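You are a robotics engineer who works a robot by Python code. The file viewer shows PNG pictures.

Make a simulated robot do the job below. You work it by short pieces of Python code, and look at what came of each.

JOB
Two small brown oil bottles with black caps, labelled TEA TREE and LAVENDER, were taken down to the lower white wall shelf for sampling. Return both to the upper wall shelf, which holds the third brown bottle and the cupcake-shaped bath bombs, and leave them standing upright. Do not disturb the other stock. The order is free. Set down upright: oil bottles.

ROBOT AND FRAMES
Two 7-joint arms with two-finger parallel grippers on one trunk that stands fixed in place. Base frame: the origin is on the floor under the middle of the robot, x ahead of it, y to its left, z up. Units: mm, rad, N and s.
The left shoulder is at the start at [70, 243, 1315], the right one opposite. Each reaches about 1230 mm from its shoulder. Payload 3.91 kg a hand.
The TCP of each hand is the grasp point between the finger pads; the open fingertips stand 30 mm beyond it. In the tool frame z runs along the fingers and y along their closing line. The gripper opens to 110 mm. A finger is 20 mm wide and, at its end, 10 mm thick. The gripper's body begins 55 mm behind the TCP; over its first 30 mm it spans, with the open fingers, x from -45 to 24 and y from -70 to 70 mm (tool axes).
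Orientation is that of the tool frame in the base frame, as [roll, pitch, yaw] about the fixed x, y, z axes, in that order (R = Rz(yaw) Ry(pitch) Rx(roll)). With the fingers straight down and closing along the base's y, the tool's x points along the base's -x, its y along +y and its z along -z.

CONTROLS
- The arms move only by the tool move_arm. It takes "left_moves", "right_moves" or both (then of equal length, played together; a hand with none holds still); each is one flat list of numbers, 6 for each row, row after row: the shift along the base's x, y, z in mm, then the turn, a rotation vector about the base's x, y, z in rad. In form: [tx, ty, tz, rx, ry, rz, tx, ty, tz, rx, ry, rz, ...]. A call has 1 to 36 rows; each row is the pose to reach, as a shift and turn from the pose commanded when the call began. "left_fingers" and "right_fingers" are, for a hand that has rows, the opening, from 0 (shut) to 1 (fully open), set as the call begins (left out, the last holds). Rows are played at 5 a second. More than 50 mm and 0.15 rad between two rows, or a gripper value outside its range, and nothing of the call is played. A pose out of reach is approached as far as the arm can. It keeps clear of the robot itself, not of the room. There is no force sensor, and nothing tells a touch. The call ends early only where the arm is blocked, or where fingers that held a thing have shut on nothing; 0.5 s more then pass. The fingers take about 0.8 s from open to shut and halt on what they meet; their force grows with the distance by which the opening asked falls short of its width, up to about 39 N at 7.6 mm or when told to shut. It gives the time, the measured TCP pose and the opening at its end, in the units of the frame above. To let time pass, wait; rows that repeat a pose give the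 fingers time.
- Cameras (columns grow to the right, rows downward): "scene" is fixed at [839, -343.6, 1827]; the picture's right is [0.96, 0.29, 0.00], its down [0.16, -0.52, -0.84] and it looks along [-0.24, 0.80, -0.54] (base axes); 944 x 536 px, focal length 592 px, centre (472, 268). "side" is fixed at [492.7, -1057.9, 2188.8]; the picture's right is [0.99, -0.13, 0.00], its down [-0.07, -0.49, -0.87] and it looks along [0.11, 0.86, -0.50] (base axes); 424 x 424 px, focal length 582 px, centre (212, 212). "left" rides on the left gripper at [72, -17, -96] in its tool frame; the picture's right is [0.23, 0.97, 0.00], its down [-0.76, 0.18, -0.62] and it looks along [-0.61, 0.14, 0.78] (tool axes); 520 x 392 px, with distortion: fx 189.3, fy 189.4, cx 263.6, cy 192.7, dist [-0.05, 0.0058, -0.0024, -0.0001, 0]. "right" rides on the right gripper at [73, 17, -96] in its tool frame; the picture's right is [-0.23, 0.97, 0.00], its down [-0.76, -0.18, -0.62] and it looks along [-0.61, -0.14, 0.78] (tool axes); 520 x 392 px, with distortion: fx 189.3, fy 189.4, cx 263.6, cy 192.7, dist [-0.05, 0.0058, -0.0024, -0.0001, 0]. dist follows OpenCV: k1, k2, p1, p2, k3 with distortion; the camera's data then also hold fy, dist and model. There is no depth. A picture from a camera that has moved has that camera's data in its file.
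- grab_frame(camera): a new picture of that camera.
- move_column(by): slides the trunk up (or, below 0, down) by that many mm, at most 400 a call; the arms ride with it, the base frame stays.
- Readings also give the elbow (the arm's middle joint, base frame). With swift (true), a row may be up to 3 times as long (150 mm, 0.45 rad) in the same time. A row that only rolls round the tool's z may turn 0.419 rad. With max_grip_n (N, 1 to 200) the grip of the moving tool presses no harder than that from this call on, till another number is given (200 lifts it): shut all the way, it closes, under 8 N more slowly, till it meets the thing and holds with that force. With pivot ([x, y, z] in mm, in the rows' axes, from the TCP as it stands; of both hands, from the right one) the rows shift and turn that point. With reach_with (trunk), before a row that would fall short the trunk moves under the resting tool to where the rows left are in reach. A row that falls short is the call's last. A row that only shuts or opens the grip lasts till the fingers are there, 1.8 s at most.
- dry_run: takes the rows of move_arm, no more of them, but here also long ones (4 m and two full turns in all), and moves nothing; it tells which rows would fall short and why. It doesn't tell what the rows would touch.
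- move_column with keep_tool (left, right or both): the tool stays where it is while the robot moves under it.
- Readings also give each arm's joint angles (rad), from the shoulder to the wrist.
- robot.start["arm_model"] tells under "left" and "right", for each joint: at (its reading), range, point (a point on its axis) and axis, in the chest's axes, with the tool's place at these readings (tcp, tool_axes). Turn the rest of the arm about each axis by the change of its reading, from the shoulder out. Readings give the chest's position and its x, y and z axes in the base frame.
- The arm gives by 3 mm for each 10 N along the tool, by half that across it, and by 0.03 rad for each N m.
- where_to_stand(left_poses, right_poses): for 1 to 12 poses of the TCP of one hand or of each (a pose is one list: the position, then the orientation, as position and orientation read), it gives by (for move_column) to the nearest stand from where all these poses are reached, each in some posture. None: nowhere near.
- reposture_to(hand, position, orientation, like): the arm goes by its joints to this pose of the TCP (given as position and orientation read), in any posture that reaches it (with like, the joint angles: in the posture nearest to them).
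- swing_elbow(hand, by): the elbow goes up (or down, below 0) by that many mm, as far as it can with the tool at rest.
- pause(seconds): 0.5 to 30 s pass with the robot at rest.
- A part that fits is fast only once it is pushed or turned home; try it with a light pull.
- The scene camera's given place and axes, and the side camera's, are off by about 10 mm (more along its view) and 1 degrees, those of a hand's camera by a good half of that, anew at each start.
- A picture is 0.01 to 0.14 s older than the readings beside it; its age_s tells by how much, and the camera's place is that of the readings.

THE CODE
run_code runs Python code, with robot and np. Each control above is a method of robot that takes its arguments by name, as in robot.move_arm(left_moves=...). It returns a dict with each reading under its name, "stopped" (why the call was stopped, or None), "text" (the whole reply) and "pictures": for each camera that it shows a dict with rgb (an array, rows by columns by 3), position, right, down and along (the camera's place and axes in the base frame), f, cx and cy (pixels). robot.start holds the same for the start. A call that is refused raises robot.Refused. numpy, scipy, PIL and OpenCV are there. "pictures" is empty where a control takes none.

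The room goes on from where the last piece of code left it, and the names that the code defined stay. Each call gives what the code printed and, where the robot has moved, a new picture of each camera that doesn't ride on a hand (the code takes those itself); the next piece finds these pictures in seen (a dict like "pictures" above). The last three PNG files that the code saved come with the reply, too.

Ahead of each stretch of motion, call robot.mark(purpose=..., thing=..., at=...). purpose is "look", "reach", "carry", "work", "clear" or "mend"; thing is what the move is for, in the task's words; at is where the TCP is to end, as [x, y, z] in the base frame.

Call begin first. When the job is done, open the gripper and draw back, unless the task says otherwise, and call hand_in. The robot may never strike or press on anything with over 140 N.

Request:
begin()

```text
The code runs in /workdir/runs/start0.
time: 0.0
left_position: [610.1, 478.4, 1634.7]
left_orientation: [3.14, 0.0, -3.142]
left_grip_width: 110.0
left_joint angles: [-0.096, 2.325, 0.489, 1.616, 2.356, -1.791, 0.372]
left_elbow: [139.3, 623.7, 1693.3]
right_position: [543.6, -0.7, 1614.9]
right_orientation: [3.141, 0.001, 3.139]
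right_grip_width: 109.9
right_joint angles: [2.091, 0.45, -1.187, 1.772, -0.934, 2.007, -1.578]
right_elbow: [496.8, -447.9, 1577.2]
trunk travel left (down, up): [-760.0, 180.0]
chest position: [10.5, 3.1, 1314.6]
chest axes: [[1.0, 0.0, -0.0075], [0.0, 1.0, -0.0025], [0.0075, 0.0025, 1.0]]
at 0 s; pictures: scene, side
```

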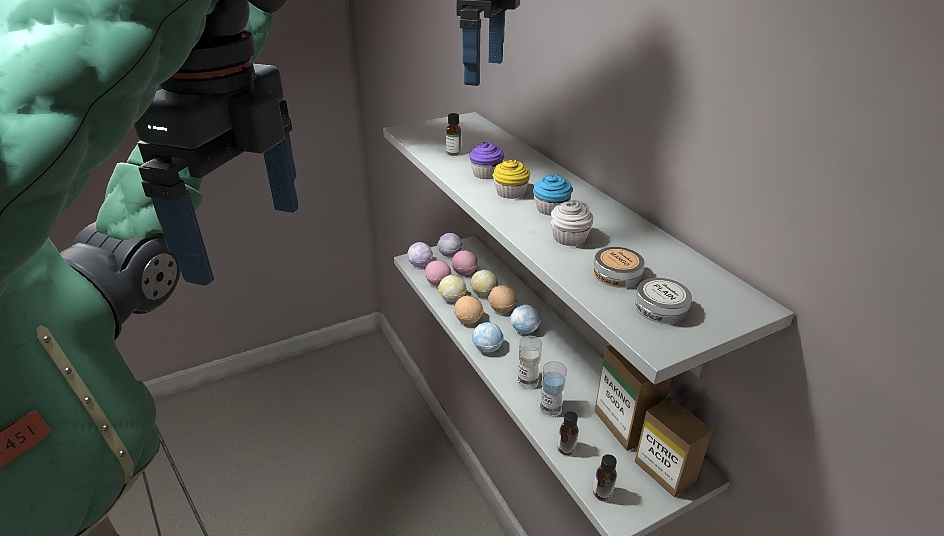

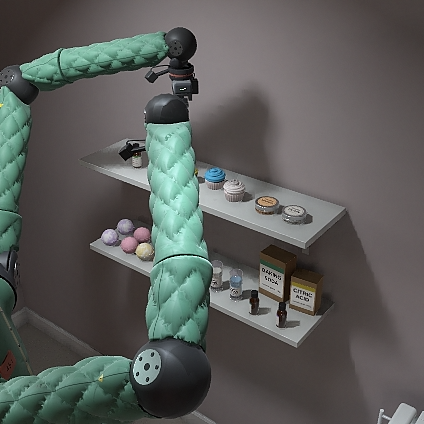

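```python
from PIL import Image
import cv2, json
print(robot.start.keys())
print(robot.start['arm_model'])
P={}
for c in ['scene','side','left','right']:
    r=robot.grab_frame(camera=c)
    p=r['pictures'][c]; P[c]=p
    print(c,{k:v for k,v in p.items() if k!='rgb'})
    Image.fromarray(p['rgb']).save(f'{c}0.png')
for c in ['side','left','right']:
    im=Image.fromarray(P[c]['rgb']); im.resize((im.width*3,im.height*3),Image.LANCZOS).save(f'{c}0_big.png')
```

```text
dict_keys(['stopped', 'text', 'time', 'left_position', 'left_orientation', 'left_grip_width', 'left_joint angles', 'left_elbow', 'right_position', 'right_orientation', 'right_grip_width', 'right_joint angles', 'right_elbow', 'trunk travel left (down, up)', 'chest position', 'chest axes', 'pictures', 'arm_model'])
{'left': {'at': [-0.09617, 2.32478, 0.48817, 1.6167, 2.35654, -1.79106, 0.37088], 'range': [[-1.15192, 2.96706], [-0.40143, 2.56563], [-2.56563, 2.56563], [0.03491, 2.51327], [-2.86234, 2.86234], [-2.00713, 2.00713], [-3.00197, 3.00197]], 'point': [[60.1, 152.6, 1.6], [60.1, 239.2, 1.8], [70.0, 357.2, 112.7], [126.7, 620.5, 381.2], [275.3, 590.3, 443.8], [582.9, 469.8, 521.8], [583.7, 470.1, 466.8]], 'axis': [[0.0, -1.0, -0.0025], [0.9961, 0.0002, -0.0886], [-0.0607, -0.7272, -0.6837], [0.4101, 0.6063, -0.6813], [-0.9063, 0.3548, -0.2298], [-0.3625, -0.9319, -0.0093], [-0.0142, -0.0045, 0.9999]], 'slides': [False, False, False, False, False, False, False], 'tcp': [585.6, 470.7, 331.8], 'tool_axes': [[-0.9999, 0.0001, -0.0142], [0.0, 1.0, 0.0045], [0.0142, 0.0045, -0.9999]]}, 'right': {'at': [2.09143, 0.44977, -1.18682, 1.77186, -0.93358, 2.00783, -1.57725], 'range': [[-1.15192, 2.96706], [-0.40143, 2.56563], [-2.56563, 2.56563], [0.03491, 2.51327], [-2.86234, 2.86234], [-2.00713, 2.00713], [-3.00197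, 3.00197]], 'point': [[60.1, -159.2, 0.8], [60.1, -245.8, 0.6], [186.3, -316.5, 74.0], [486.7, -450.6, 265.1], [516.3, -315.9, 353.8], [516.6, -9.0, 499.0], [517.3, -8.8, 444.0]], 'axis': [[0.0, -1.0, -0.0025], [0.504, 0.0022, -0.8637], [0.7778, -0.4359, 0.4527], [-0.6079, -0.3392, 0.7179], [0.0008, 0.9039, 0.4277], [-0.9999, 0.0076, -0.0143], [0.0143, 0.0049, -0.9999]], 'slides': [False, False, False, False, False, False, False], 'tcp': [519.3, -8.1, 309.0], 'tool_axes': [[-0.9999, 0.0011, -0.0143], [0.0011, 1.0, 0.005], [0.0143, 0.0049, -0.9999]]}}
scene {'position': array([ 839. , -343.6, 1827. ]), 'right': array([0.9564, 0.2921, 0.    ]), 'down': array([ 0.159 , -0.5207, -0.8388]), 'along': array([-0.245 ,  0.8023, -0.5444]), 'f': 591.7, 'cx': 472.0, 'cy': 268.0, 'age_s': 0.133}
side {'position': array([  492.7, -1057.9,  2188.8]), 'right': array([ 0.9914, -0.1307,  0.    ]), 'down': array([-0.0652, -0.4945, -0.8667]), 'along': array([ 0.1133,  0.8593, -0.4988]), 'f': 582.5, 'cx': 212.0, 'cy': 212.0, 'age_s': 0.111}
left {'position': array([ 536.5,  462.6, 1730.8]), 'right': array([-2.262e-01,  9.741e-01, -4.000e-04]), 'down': array([0.7633, 0.1776, 0.6211]), 'along': array([ 0.6051,  0.1403, -0.7837]), 'f': 189.3, 'cx': 263.6, 'cy': 192.7, 'fy': 189.4, 'dist': array([-0.05  ,  0.0058, -0.0024, -0.0001,  0.    ]), 'model': 'radial', 'age_s': 0.111}
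right {'position': array([ 471.6,   16.2, 1710.9]), 'right': array([2.282e-01, 9.736e-01, 3.000e-04]), 'down': array([ 0.7611, -0.1787,  0.6235]), 'along': array([ 0.6071, -0.1421, -0.7819]), 'f': 189.3, 'cx': 263.6, 'cy': 192.7, 'fy': 189.4, 'dist': array([-0.05  ,  0.0058, -0.0024, -0.0001,  0.    ]), 'model': 'radial', 'age_s': 0.115}
at 0 s; pictures: side0_big.png, left0_big.png, right0_big.png
```

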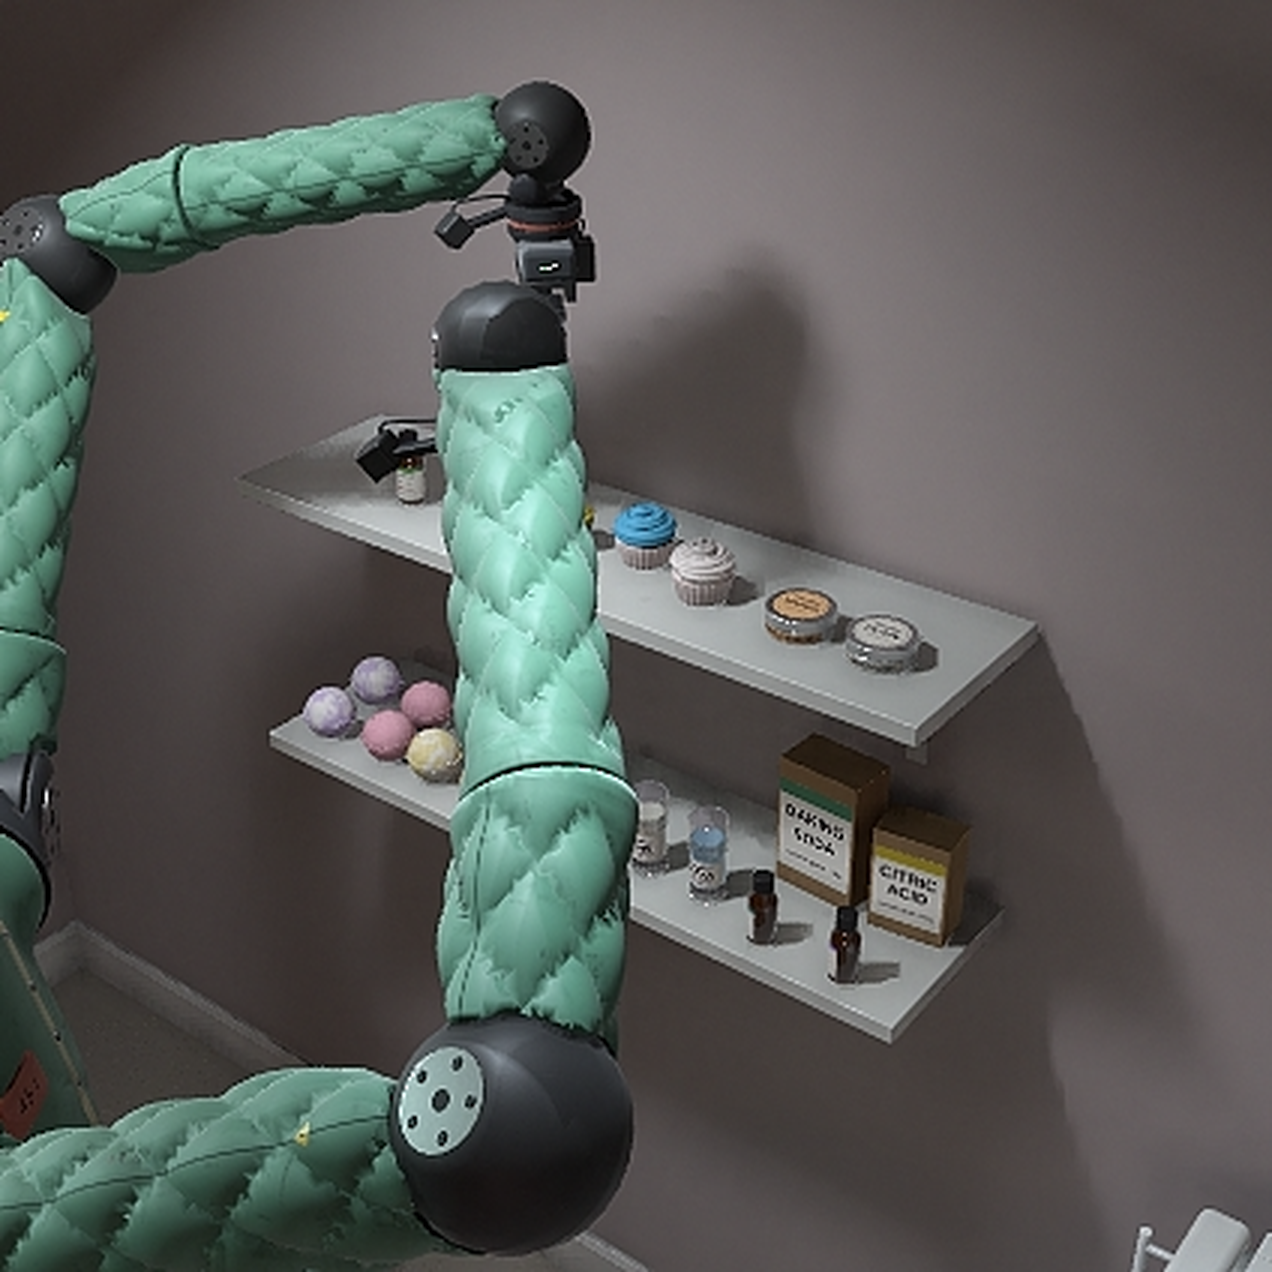

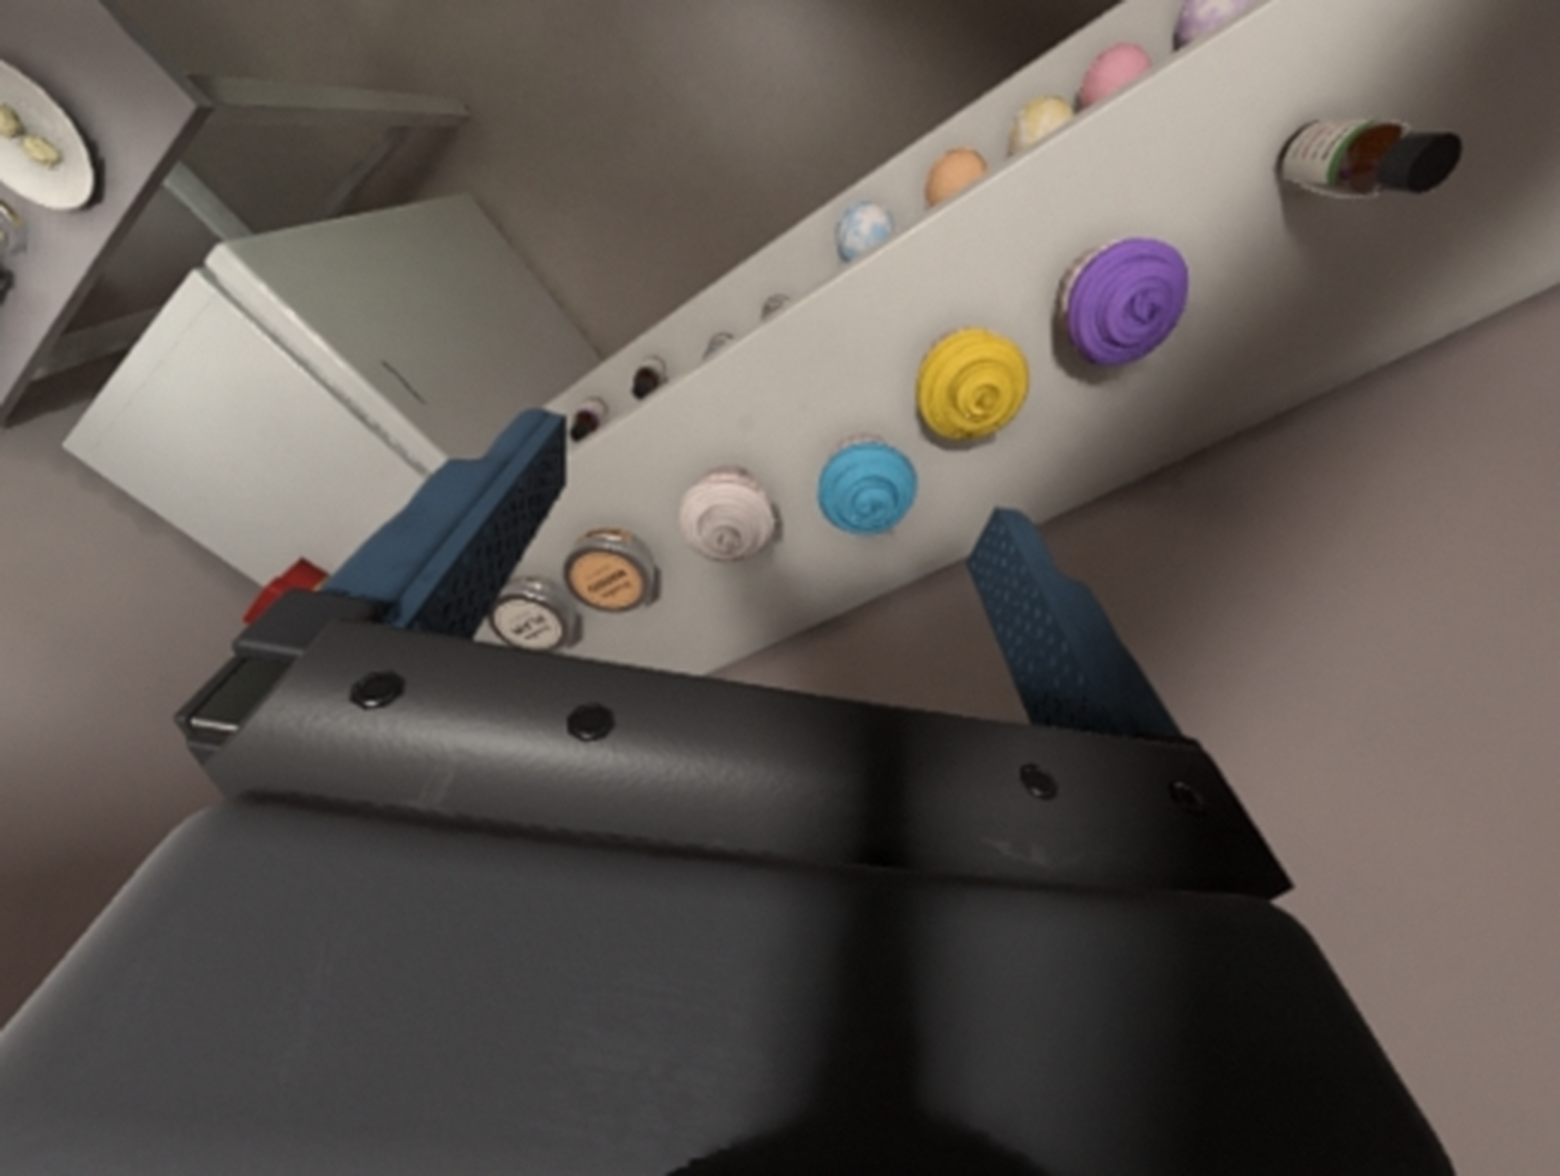

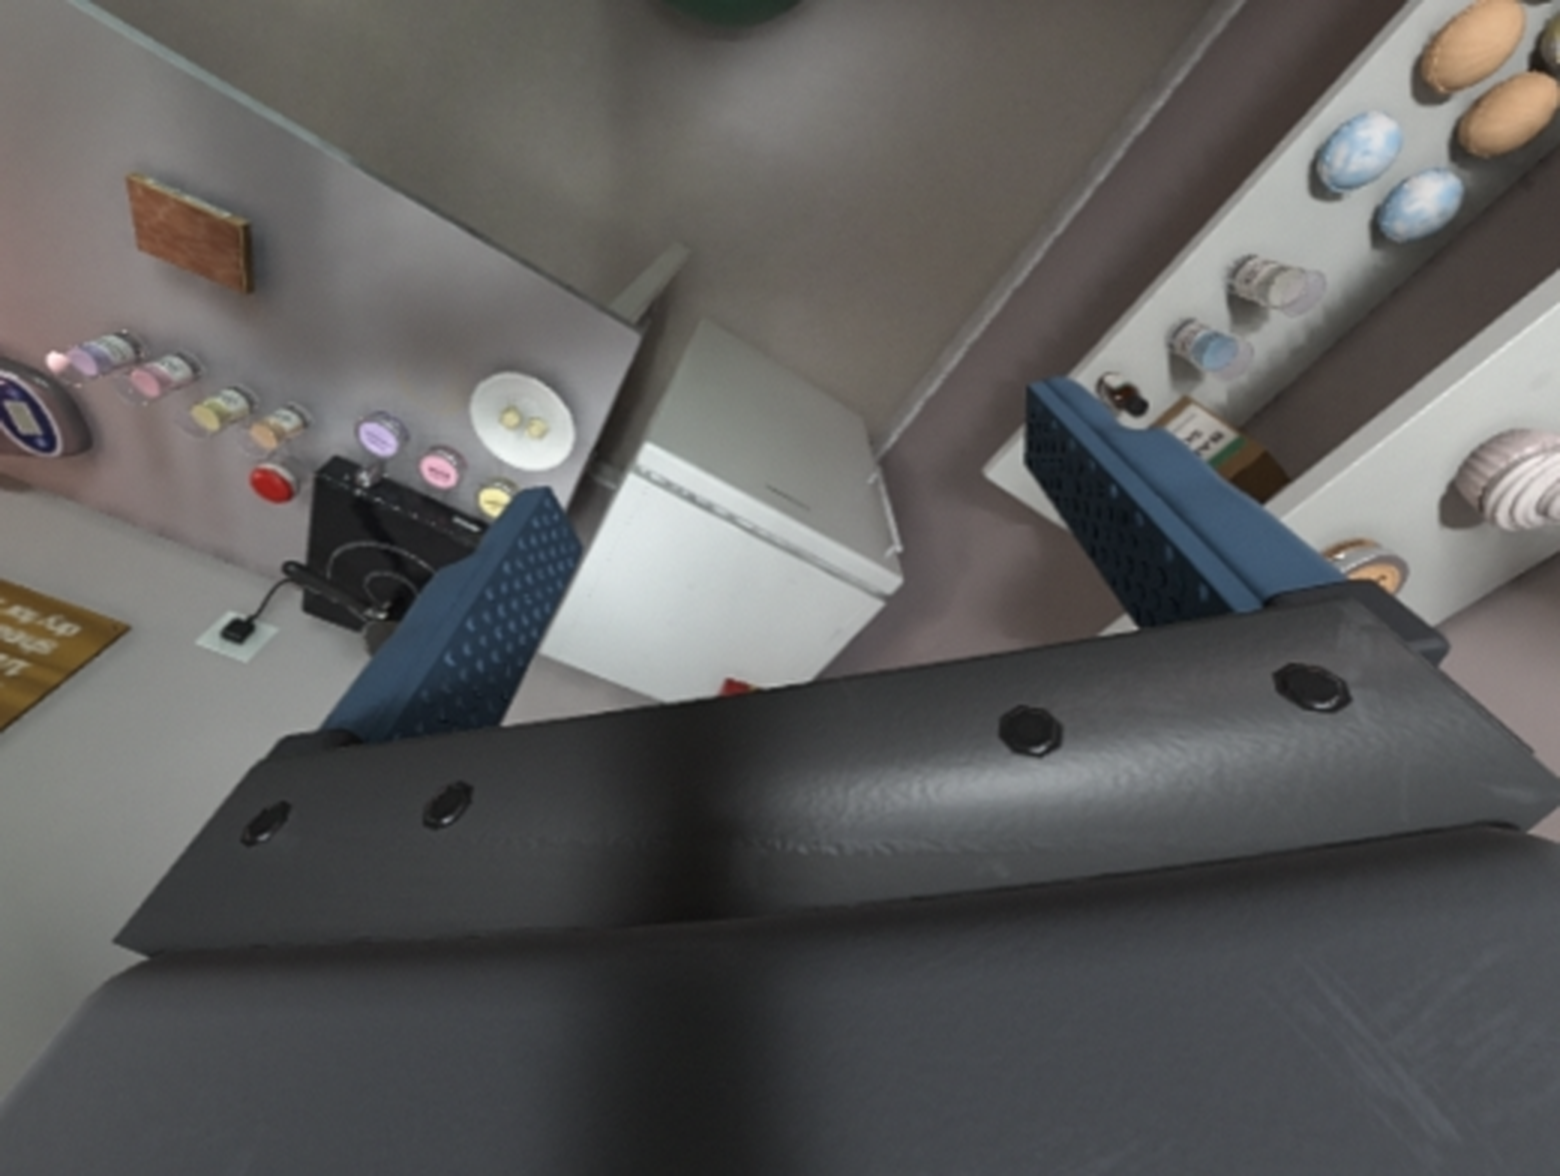

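```python
from PIL import ImageDraw
def crop(p,box,s,name,grid=20,pts=None):
    im=Image.fromarray(p['rgb']).crop(box); im=im.resize((im.width*s,im.height*s),Image.BICUBIC)
    d=ImageDraw.Draw(im)
    if grid:
        for x in range((box[0]//grid+1)*grid,box[2],grid):
            X=(x-box[0]+.5)*s; d.line([(X,0),(X,10)],fill='yellow'); d.text((X+2,10),str(x),fill='yellow')
        for y in range((box[1]//grid+1)*grid,box[3],grid):
            Y=(y-box[1]+.5)*s; d.line([(0,Y),(10,Y)],fill='yellow'); d.text((12,Y-5),str(y),fill='yellow')
    if pts is not None:
        for u,v in pts:
            X=(u-box[0]+.5)*s;Y=(v-box[1]+.5)*s; d.ellipse([X-2,Y-2,X+2,Y+2],outline='red',fill='red')
    im.save(name)
crop(P['scene'],(500,280,820,536),4,'a.png')
crop(P['scene'],(370,90,650,350),4,'b.png')
crop(P['side'],(190,150,360,360),6,'c.png')
```

```text
at 0 s; pictures: a.png, b.png, c.png
```

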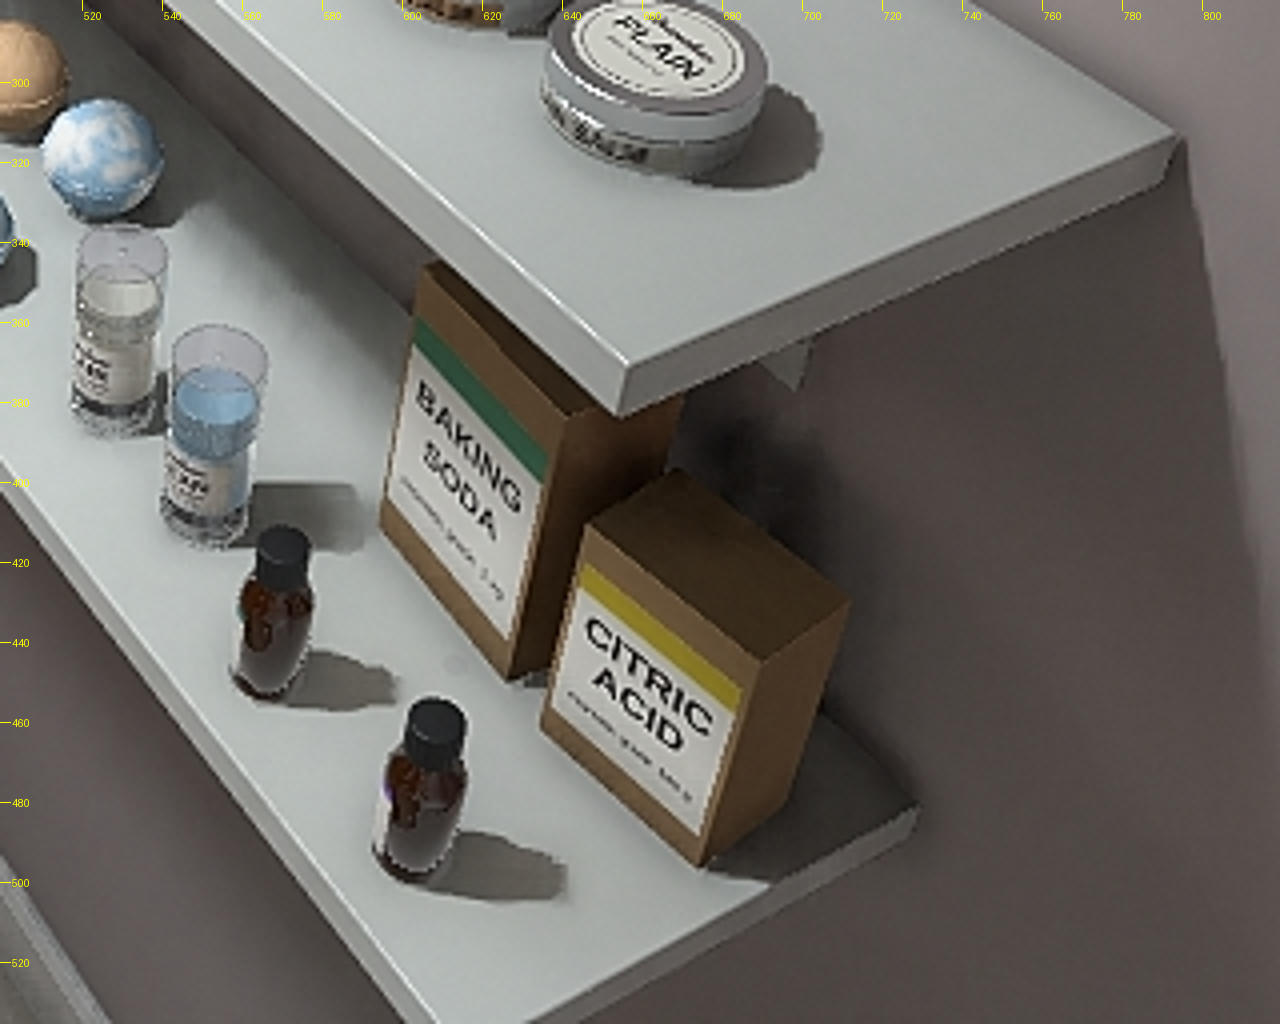

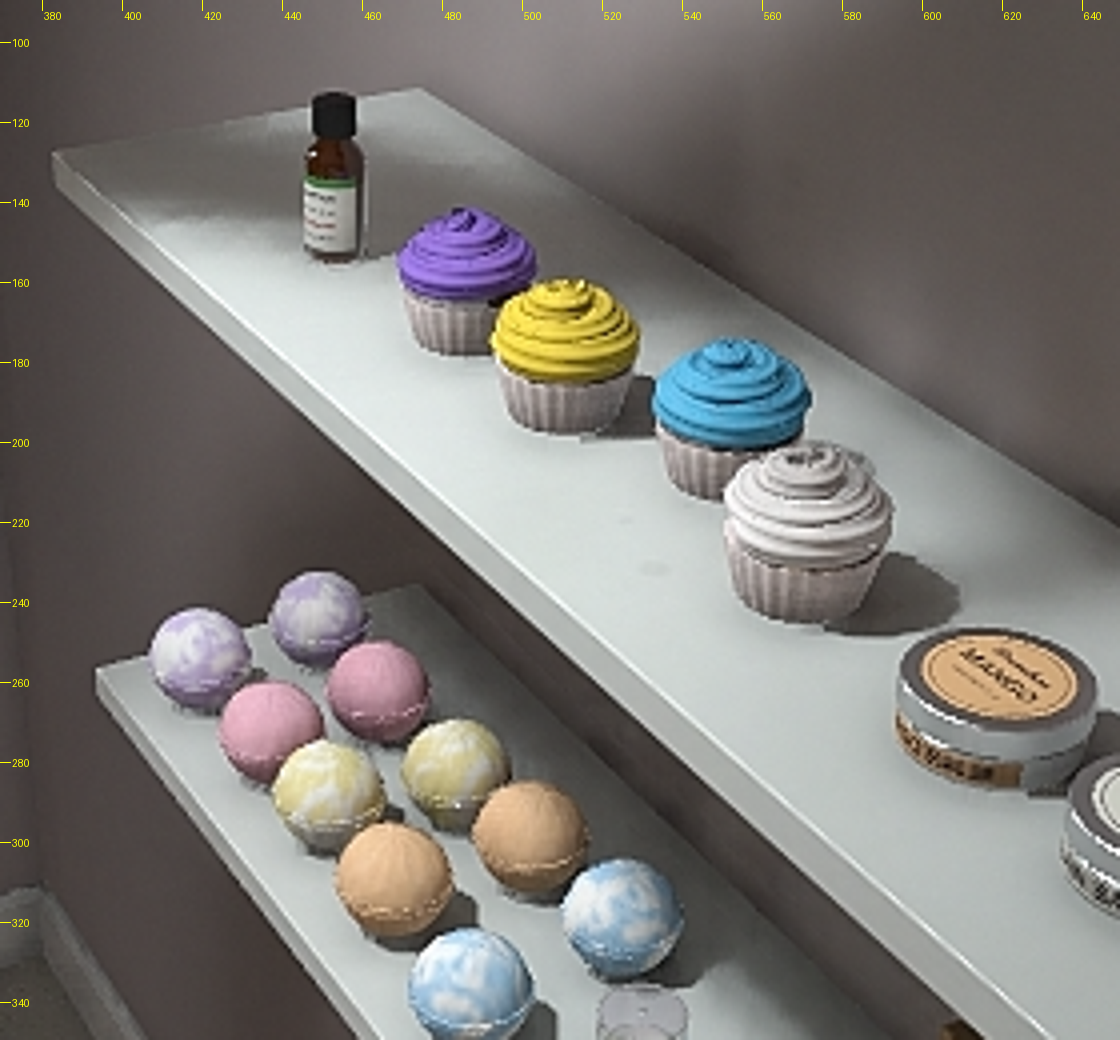

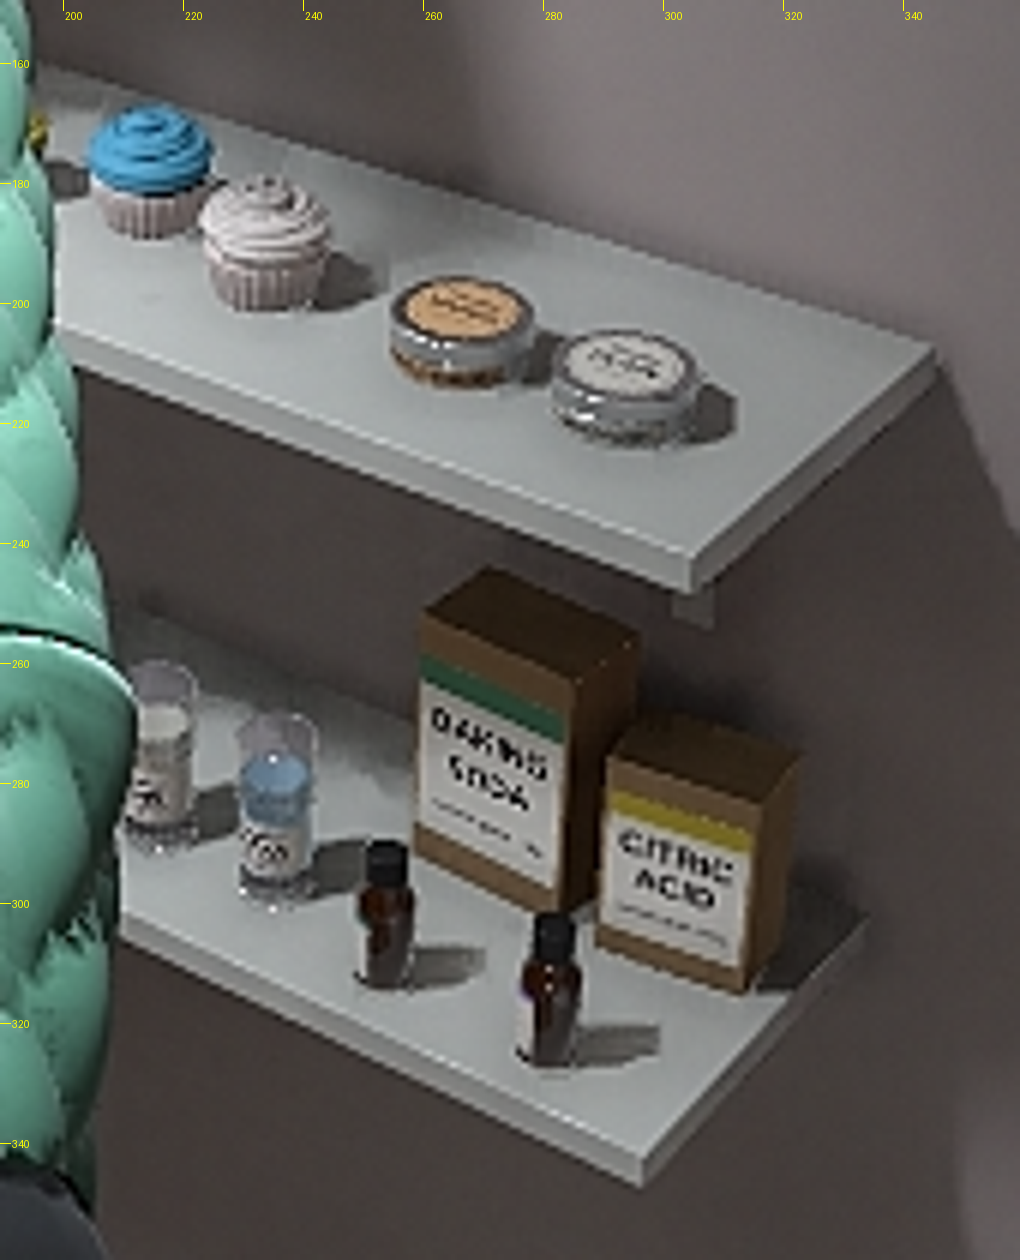

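```python
from scipy.optimize import least_squares
from scipy.spatial.transform import Rotation as Rot
def camR(p): 
    M=np.array([p['right'],p['down'],p['along']]).T
    u,s,vt=np.linalg.svd(M); return u@vt
def proj(p,X,corr=np.zeros(6)):
    R0=camR(p); R=R0@Rot.from_rotvec(corr[3:]).as_matrix(); C=np.array(p['position'])+R0@corr[:3]
    Y=(np.atleast_2d(X)-C)@R; x=Y[:,0]/Y[:,2]; y=Y[:,1]/Y[:,2]
    if 'dist' in p:
        k1,k2,p1,p2,k3=p['dist']; r2=x*x+y*y; k=1+k1*r2+k2*r2*r2
        x,y=x*k+2*p1*x*y+p2*(r2+2*x*x), y*k+p1*(r2+2*y*y)+2*p2*x*y
    return np.c_[p['f']*x+p['cx'],p.get('fy',p['f'])*y+p['cy']]
def ray(p,uv,corr=np.zeros(6)):
    R0=camR(p); R=R0@Rot.from_rotvec(corr[3:]).as_matrix(); C=np.array(p['position'])+R0@corr[:3]
    K=np.array([[p['f'],0,p['cx']],[0,p.get('fy',p['f']),p['cy']],[0,0,1.]])
    xy=cv2.undistortPointsIter(np.array([[uv]],float),K,np.array(p.get('dist',np.zeros(5)),float),None,None,(3,100,1e-9))[0,0]
    d=R@np.array([xy[0],xy[1],1]); return C,d/np.linalg.norm(d)
def tri(rs):
    A=np.zeros((3,3));b=np.zeros(3)
    for C,d in rs:
        M=np.eye(3)-np.outer(d,d);A+=M;b+=M@C
    return np.linalg.solve(A,b)
V={'scene':('scene',P['scene']),'side':('side',P['side']),'left':('left',P['left']),'right':('right',P['right'])}
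obs=[]
def add(v,o,s,d):
    for k,(X,Y) in d.items(): obs.append((v,k,np.array([o[0]+X/s,o[1]+Y/s])))
add('scene',(500,280),4,dict(UFR=(626,367),UBR=(1177,133),LBR=(918,804),A=(285,541),B=(437,716),plain=(657,48),cfbr=(702,866),ctfr=(762,661),ctfl=(587,523),bfbl=(380,528),btfr=(567,416)))
add('scene',(370,90),4,dict(UFL=(53,153),UBL=(421,87),C=(334,98),LFL=(96,671),mango=(1000,676),cp=(463,213),cy=(568,285),cb=(732,345),cw=(808,453),fb=(471,988),fo=(394,880),bb=(623,918),bo=(531,838),fpu=(200,658),bpu=(319,618),fpi=(271,730),bpi=(379,692),fy=(329,795)))
add('side',(190,150),6,dict(UFR=(693,558),UBR=(936,347),LFR=(642,1160),LBR=(866,914),A=(387,848),B=(555,920),plain=(624,362),mango=(463,306),cfbr=(742,995),ctfr=(758,803),ctfl=(609,750),bfbl=(414,855),btfr=(573,682),cb=(153,112),cw=(268,183)))
add('side',(0,0),3,dict(UFL=(237,479),UBL=(380,414),LFL=(270,731),fpu=(329,711),bpu=(377,680),fpi=(388,735),bpi=(426,705),fy=(434,754)))
add('left',(0,0),3,dict(C=(1436,160),mango=(606,577),plain=(527,622),cp=(1146,305),cy=(984,402),cb=(872,503),cw=(727,541),A=(645,383),B=(582,428),fb=(865,232),fo=(957,178),fy=(1043,128),fpi=(1117,78)))
add('right',(0,0),3,dict(A=(1137,405),fb=(1359,152),bb=(1420,204),fo=(1473,45),bo=(1508,114),LFR=(984,470)))
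cams=['scene','side','left','right']
def BA(obs,fixed={},extra=None,verbose=True):
    names=sorted({k for _,k,_ in obs if k not in fixed})
    X0=np.array([tri([ray(V[v][1],uv) for v,k,uv in obs if k==n]) for n in names])
    def unpack(z):
        c={n:z[6*i:6*i+6]*np.array([1,1,1,.001,.001,.001]) for i,n in enumerate(cams)}
        X=dict(zip(names,z[24:].reshape(-1,3))); X.update(fixed); return c,X
    def res(z):
        c,X=unpack(z); r=[]
        for v in V:
            o=[(k,uv) for vv,k,uv in obs if vv==v]
            if o: r+=list(((proj(V[v][1],np.array([X[k] for k,_ in o]),c[V[v][0]])-np.array([u for _,u in o]))/0.6).ravel())
        for n in cams:
            s=1 if n in('scene','side') else .55
            r+=list(c[n]/(s*np.array([6,6,10,.01,.01,.01])))
        for g in [('UFR','UBR','UFL','UBL'),('LFR','LBR','LFL','cfbr','bfbl'),('A','B'),('plain','mango'),('fb','fo','bb','bo','fpu','bpu','fpi','bpi','fy')]:
            zz=np.array([X[k][2] for k in g]); r+=list((zz-zz.mean())/1.)
        if extra: r+=list(extra(c,X))
        return np.array(r)
    s=least_squares(res,np.r_[np.zeros(24),X0.ravel()],loss='soft_l1',f_scale=2)
    c,X=unpack(s.x)
    if verbose:
        for n in cams: print(n,c[n][:3].round(1),np.degrees(c[n][3:]).round(2))
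        for n in X: print(n,np.round(X[n],1),[(v,round(float(np.linalg.norm(proj(V[v][1],X[n],c[V[v][0]])[0]-uv)),1)) for v,k,uv in obs if k==n])
    return c,X
corr,X=BA(obs)
def toolpts(h,pts,rd=robot.start):
    R=Rot.from_euler('xyz',rd[h+'_orientation']).as_matrix(); return np.array(pts)@R.T+np.array(rd[h+'_position'])
tips=[[x,y,30] for x in(-10,10) for y in(-65,-55,55,65)]
crop(P['scene'],(130,120,330,300),6,'a.png',pts=proj(P['scene'],toolpts('right',tips),corr['scene'])-.5)
crop(P['scene'],(440,0,540,100),10,'b.png',pts=proj(P['scene'],toolpts('left',tips),corr['scene'])-.5)
```

```text
scene [ 4.6 -3.2 -9.4] [-0.52 -0.17  0.24]
side [-3.3 -0.1 -2.8] [ 0.32 -0.14  0.73]
left [-1.6 -0.9 -1. ] [-0.27  0.06  0.22]
right [ 1.8 -0.9  2.3] [-0.25  0.01 -0.33]
A [ 799.1  350.6 1089.6] [('scene', 0.5), ('side', 0.2), ('left', 1.1), ('right', 1.3)]
B [ 869.   280.6 1089.4] [('scene', 0.1), ('side', 0.6), ('left', 0.6)]
C [ 474.2  734.2 1442.2] [('scene', 0.1), ('left', 0.0)]
LBR [1064.2  360.9 1008.5] [('scene', 0.1), ('side', 0.2)]
LFL [ 268.1  833.4 1008.6] [('scene', 0.2), ('side', 0.4)]
LFR [ 895.8  192.1 1008.5] [('side', 0.2), ('right', 0.3)]
UBL [ 437.  1005.4 1356. ] [('scene', 0.1), ('side', 0.2)]
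UBR [1066.9  360.3 1356.1] [('scene', 0.0), ('side', 0.0)]
UFL [ 269.8  835.4 1356.3] [('scene', 0.4), ('side', 0.4)]
UFR [ 899.5  195.7 1356. ] [('scene', 0.1), ('side', 0.3)]
bb [ 659.6  639.3 1041.5] [('scene', 0.4), ('right', 0.3)]
bfbl [ 835.3  447.9 1008.6] [('scene', 0.2), ('side', 0.3)]
bo [ 594.5  694.7 1041.6] [('scene', 0.3), ('right', 0.2)]
bpi [ 466.8  813.5 1041.6] [('scene', 0.3), ('side', 0.4)]
bpu [ 404.4  884.8 1041.8] [('scene', 0.2), ('side', 0.2)]
btfr [ 900.3  378.8 1163.8] [('scene', 0.1), ('side', 0.1)]
cb [ 708.1  554.3 1418.8] [('scene', 0.2), ('side', 0.6), ('left', 0.2)]
cfbr [ 980.3  305.5 1008.5] [('scene', 0.0), ('side', 0.1)]
cp [ 561.6  656.2 1421.3] [('scene', 0.7), ('left', 0.5)]
ctfl [ 913.   345.6 1141.9] [('scene', 0.2), ('side', 0.4)]
ctfr [ 979.8  305.4 1131. ] [('scene', 0.1), ('side', 0.3)]
cw [ 754.4  467.9 1418.5] [('scene', 0.8), ('side', 0.6), ('left', 1.4)]
cy [ 628.7  595.3 1419.5] [('scene', 0.5), ('left', 0.5)]
fb [ 598.6  558.1 1042. ] [('scene', 0.4), ('left', 0.3), ('right', 0.1)]
fo [ 532.2  634.9 1041.8] [('scene', 0.2), ('left', 0.4), ('right', 0.3)]
fpi [ 419.   751.8 1042. ] [('scene', 0.5), ('side', 0.4), ('left', 0.4)]
fpu [ 346.8  818.7 1041.6] [('scene', 0.3), ('side', 0.4)]
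fy [ 472.4  700.7 1041.7] [('scene', 0.2), ('side', 0.3), ('left', 0.1)]
mango [ 836.9  382.6 1385. ] [('scene', 0.3), ('side', 0.5), ('left', 0.2)]
plain [ 899.4  318.3 1385.2] [('scene', 0.2), ('side', 0.4), ('left', 0.3)]
at 0 s; pictures: a.png, b.png
```

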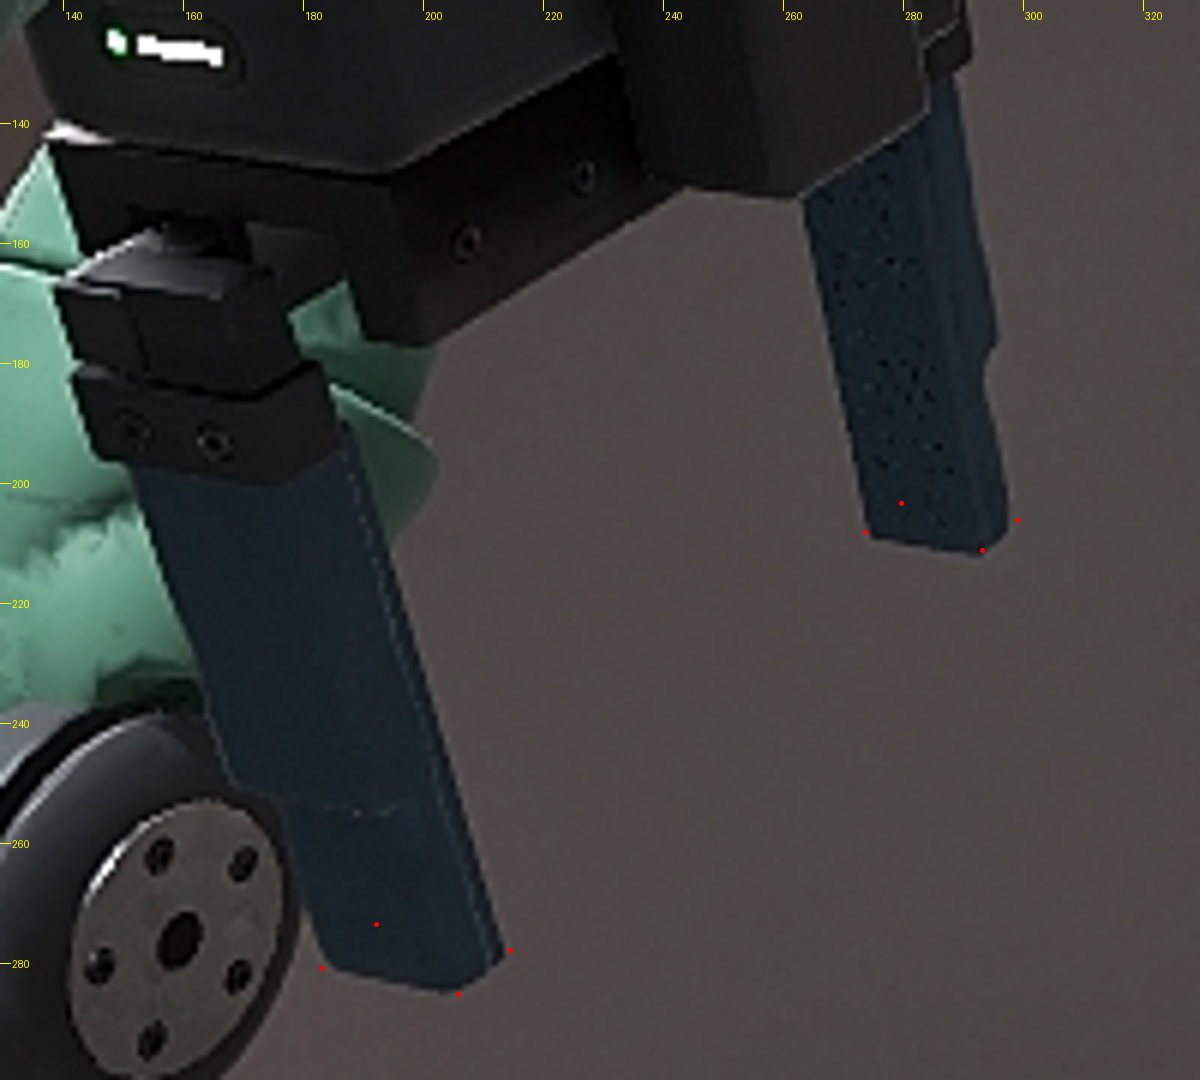

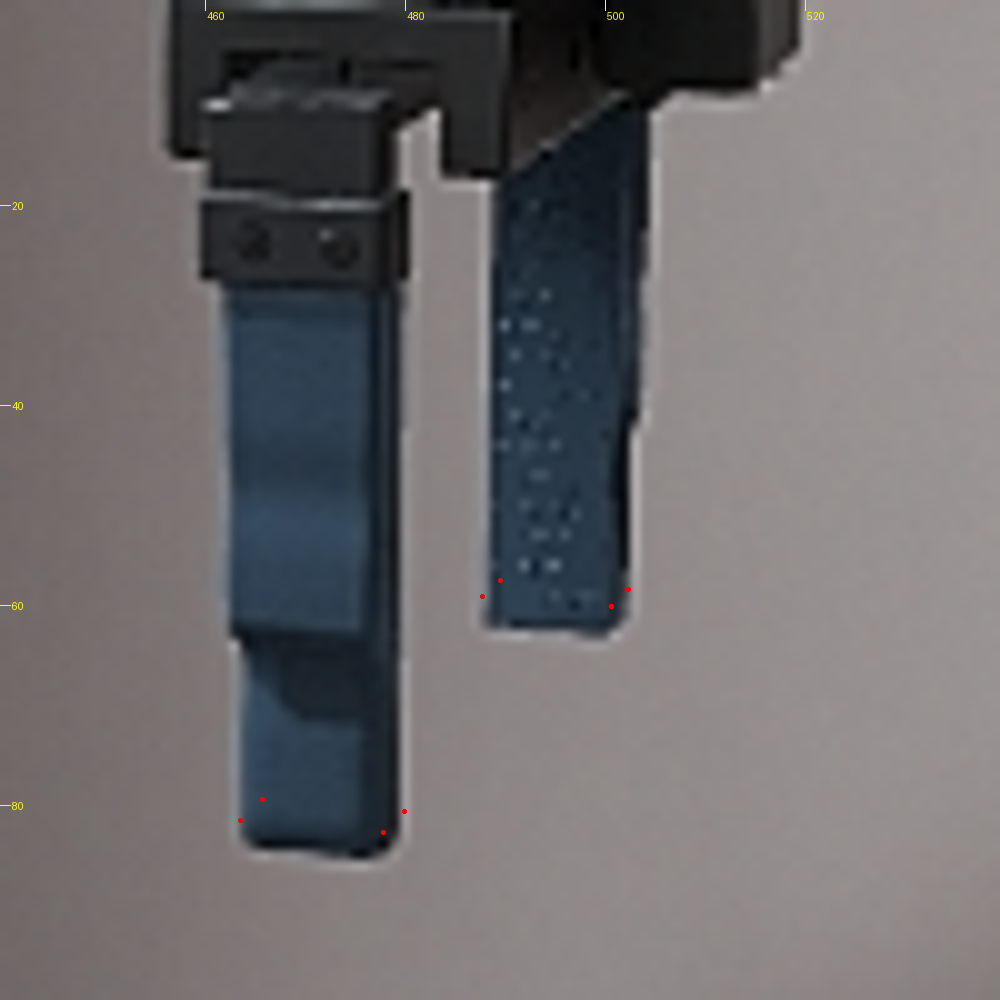

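```python
fixed={}
def fx(n,h,p): fixed[n]=toolpts(h,[p])[0]
fx('r1','right',[10,55,30]);fx('r2','right',[-10,55,30]);fx('r3','right',[0,-64,30]);fx('l1','left',[0,55,30]);fx('l2','left',[0,-64,30])
add('scene',(130,120),6,dict(r1=(868,538),r2=(984,556),r3=(390,982)))
add('scene',(440,0),10,dict(l1=(549,631),l2=(312,851)))
corr,X=BA(obs,fixed,verbose=False)
def frame():
    global O,e,n,ZU,ZL
    e=(X['UFR']-X['UFL']+X['UBR']-X['UBL']+X['LFR']-X['LFL']); e[2]=0; e/=np.linalg.norm(e); n=np.array([-e[1],e[0],0]); O=X['UFR']*[1,1,0]
    ZU=np.mean([X[k][2] for k in('UFR','UBR','UFL','UBL')]); ZL=np.mean([X[k][2] for k in('LFR','LBR','LFL')])
frame()
def sh(p): return np.array([(p-O)@e,(p-O)@n,p[2]])
def W(s,d,z): return O+s*e+d*n+np.array([0,0,z])
print(O,e,n,ZU,ZL,np.degrees(np.arctan2(n[1],n[0])))
for k in ['A','B','C','cp','cy','cb','cw','mango','plain','UFL','UBL','LFL','LFR','cfbr','bfbl']: print(k,X[k].round(1),sh(X[k]).round(1))
def onz(p,uv,z,c):
    C,d=ray(p,uv,c); return C+d*(z-C[2])/d[2]
for nm,uv in dict(Abase=(500+265/4,280+674/4),Bbase=(500+411/4,280+851/4),vial=(500+203/4,280+520/4),Cbase=(370+332/4,90+252/4)).items():
    q=onz(P['scene'],uv,ZU if nm=='Cbase' else ZL,corr['scene']); print(nm,q.round(1),sh(q).round(1))
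def Rtool(yaw,tilt,camup=False):
    y,t=np.radians([yaw,tilt]); z=np.array([np.cos(y)*np.cos(t),np.sin(y)*np.cos(t),-np.sin(t)]); yy=np.array([-np.sin(y),np.cos(y),0])*(-1 if camup else 1)
    return np.c_[np.cross(yy,z),yy,z]
def rpy(R): return Rot.from_matrix(R).as_euler('xyz').tolist()
for h in('left','right'):
  for cu in (False,True):
    poses=[list(X['A']-[0,0,40])+rpy(Rtool(40,35,cu)),list(X['B']-[0,0,40])+rpy(Rtool(40,35,cu)),list(W(-760,70,ZU+45))+rpy(Rtool(60,35,cu)),list(W(-830,70,ZU+45))+rpy(Rtool(60,35,cu))]
    poses=[[float(v) for v in p] for p in poses]
    print(h,cu,robot.where_to_stand(**{h+'_poses':poses})['text'])
R0=Rot.from_euler('xyz',robot.start['left_orientation']); p0=np.array(robot.start['left_position'])
rv=(Rot.from_matrix(Rtool(40,40))*R0.inv()).as_rotvec()
r=robot.dry_run(left_moves=[float(v) for v in np.r_[W(-300,-120,1500)-p0,rv*.5,W(-180,-80,1130)-p0,rv]])
print(r)
```

```text
[899.55543422 194.39449243   0.        ] [ 0.69919106 -0.71493487  0.        ] [0.71493487 0.69919106 0.        ] 1361.5790920669356 1012.4353745103881 44.36213851363777
A [ 800.1  353.1 1093.6] [-183.    39.8 1093.6]
B [ 870.1  283.1 1093.4] [ -84.    40.9 1093.4]
C [ 474.8  733.3 1447.4] [-682.3   73.2 1447.4]
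cp [ 561.7  656.4 1425.9] [-566.5   81.5 1425.9]
cy [ 628.7  596.  1423.8] [-476.5   87.2 1423.8]
cb [ 708.1  555.4 1423. ] [-391.9  115.5 1423. ]
cw [ 754.6  469.2 1422.4] [-297.8   88.5 1422.4]
mango [ 837.2  384.2 1388.6] [-179.3   88.1 1388.6]
plain [ 899.7  319.9 1388.7] [ -89.6   87.8 1388.7]
UFL [ 270.7  834.4 1361.8] [-897.2   -2.1 1361.8]
UBL [ 436.9 1006.8 1361.6] [-904.3  237.3 1361.6]
LFL [ 268.7  837.2 1012.6] [-900.7   -1.6 1012.6]
LFR [ 896.8  194.9 1012.3] [  -2.3   -1.6 1012.3]
cfbr [ 981.5  308.9 1012.4] [ -24.6  138.7 1012.4]
bfbl [ 836.4  451.5 1012.4] [-228.   134.6 1012.4]
Abase [ 799.3  352.8 1012.4] [-183.4   39.1 1012.4]
Bbase [ 869.9  282.1 1012.4] [ -83.4   40.1 1012.4]
vial [ 757.1  432.9 1012.4] [-270.1   64.9 1012.4]
Cbase [ 468.1  744.3 1361.6] [-694.9   76.  1361.6]
left False by: 0.0
left True by: 0.0
right False by: None
right True by: None
{'stopped': None, 'text': 'every row is in reach', 'every row is in reach': '', 'pictures': {}}
at 0 s; pictures: scene, side
```

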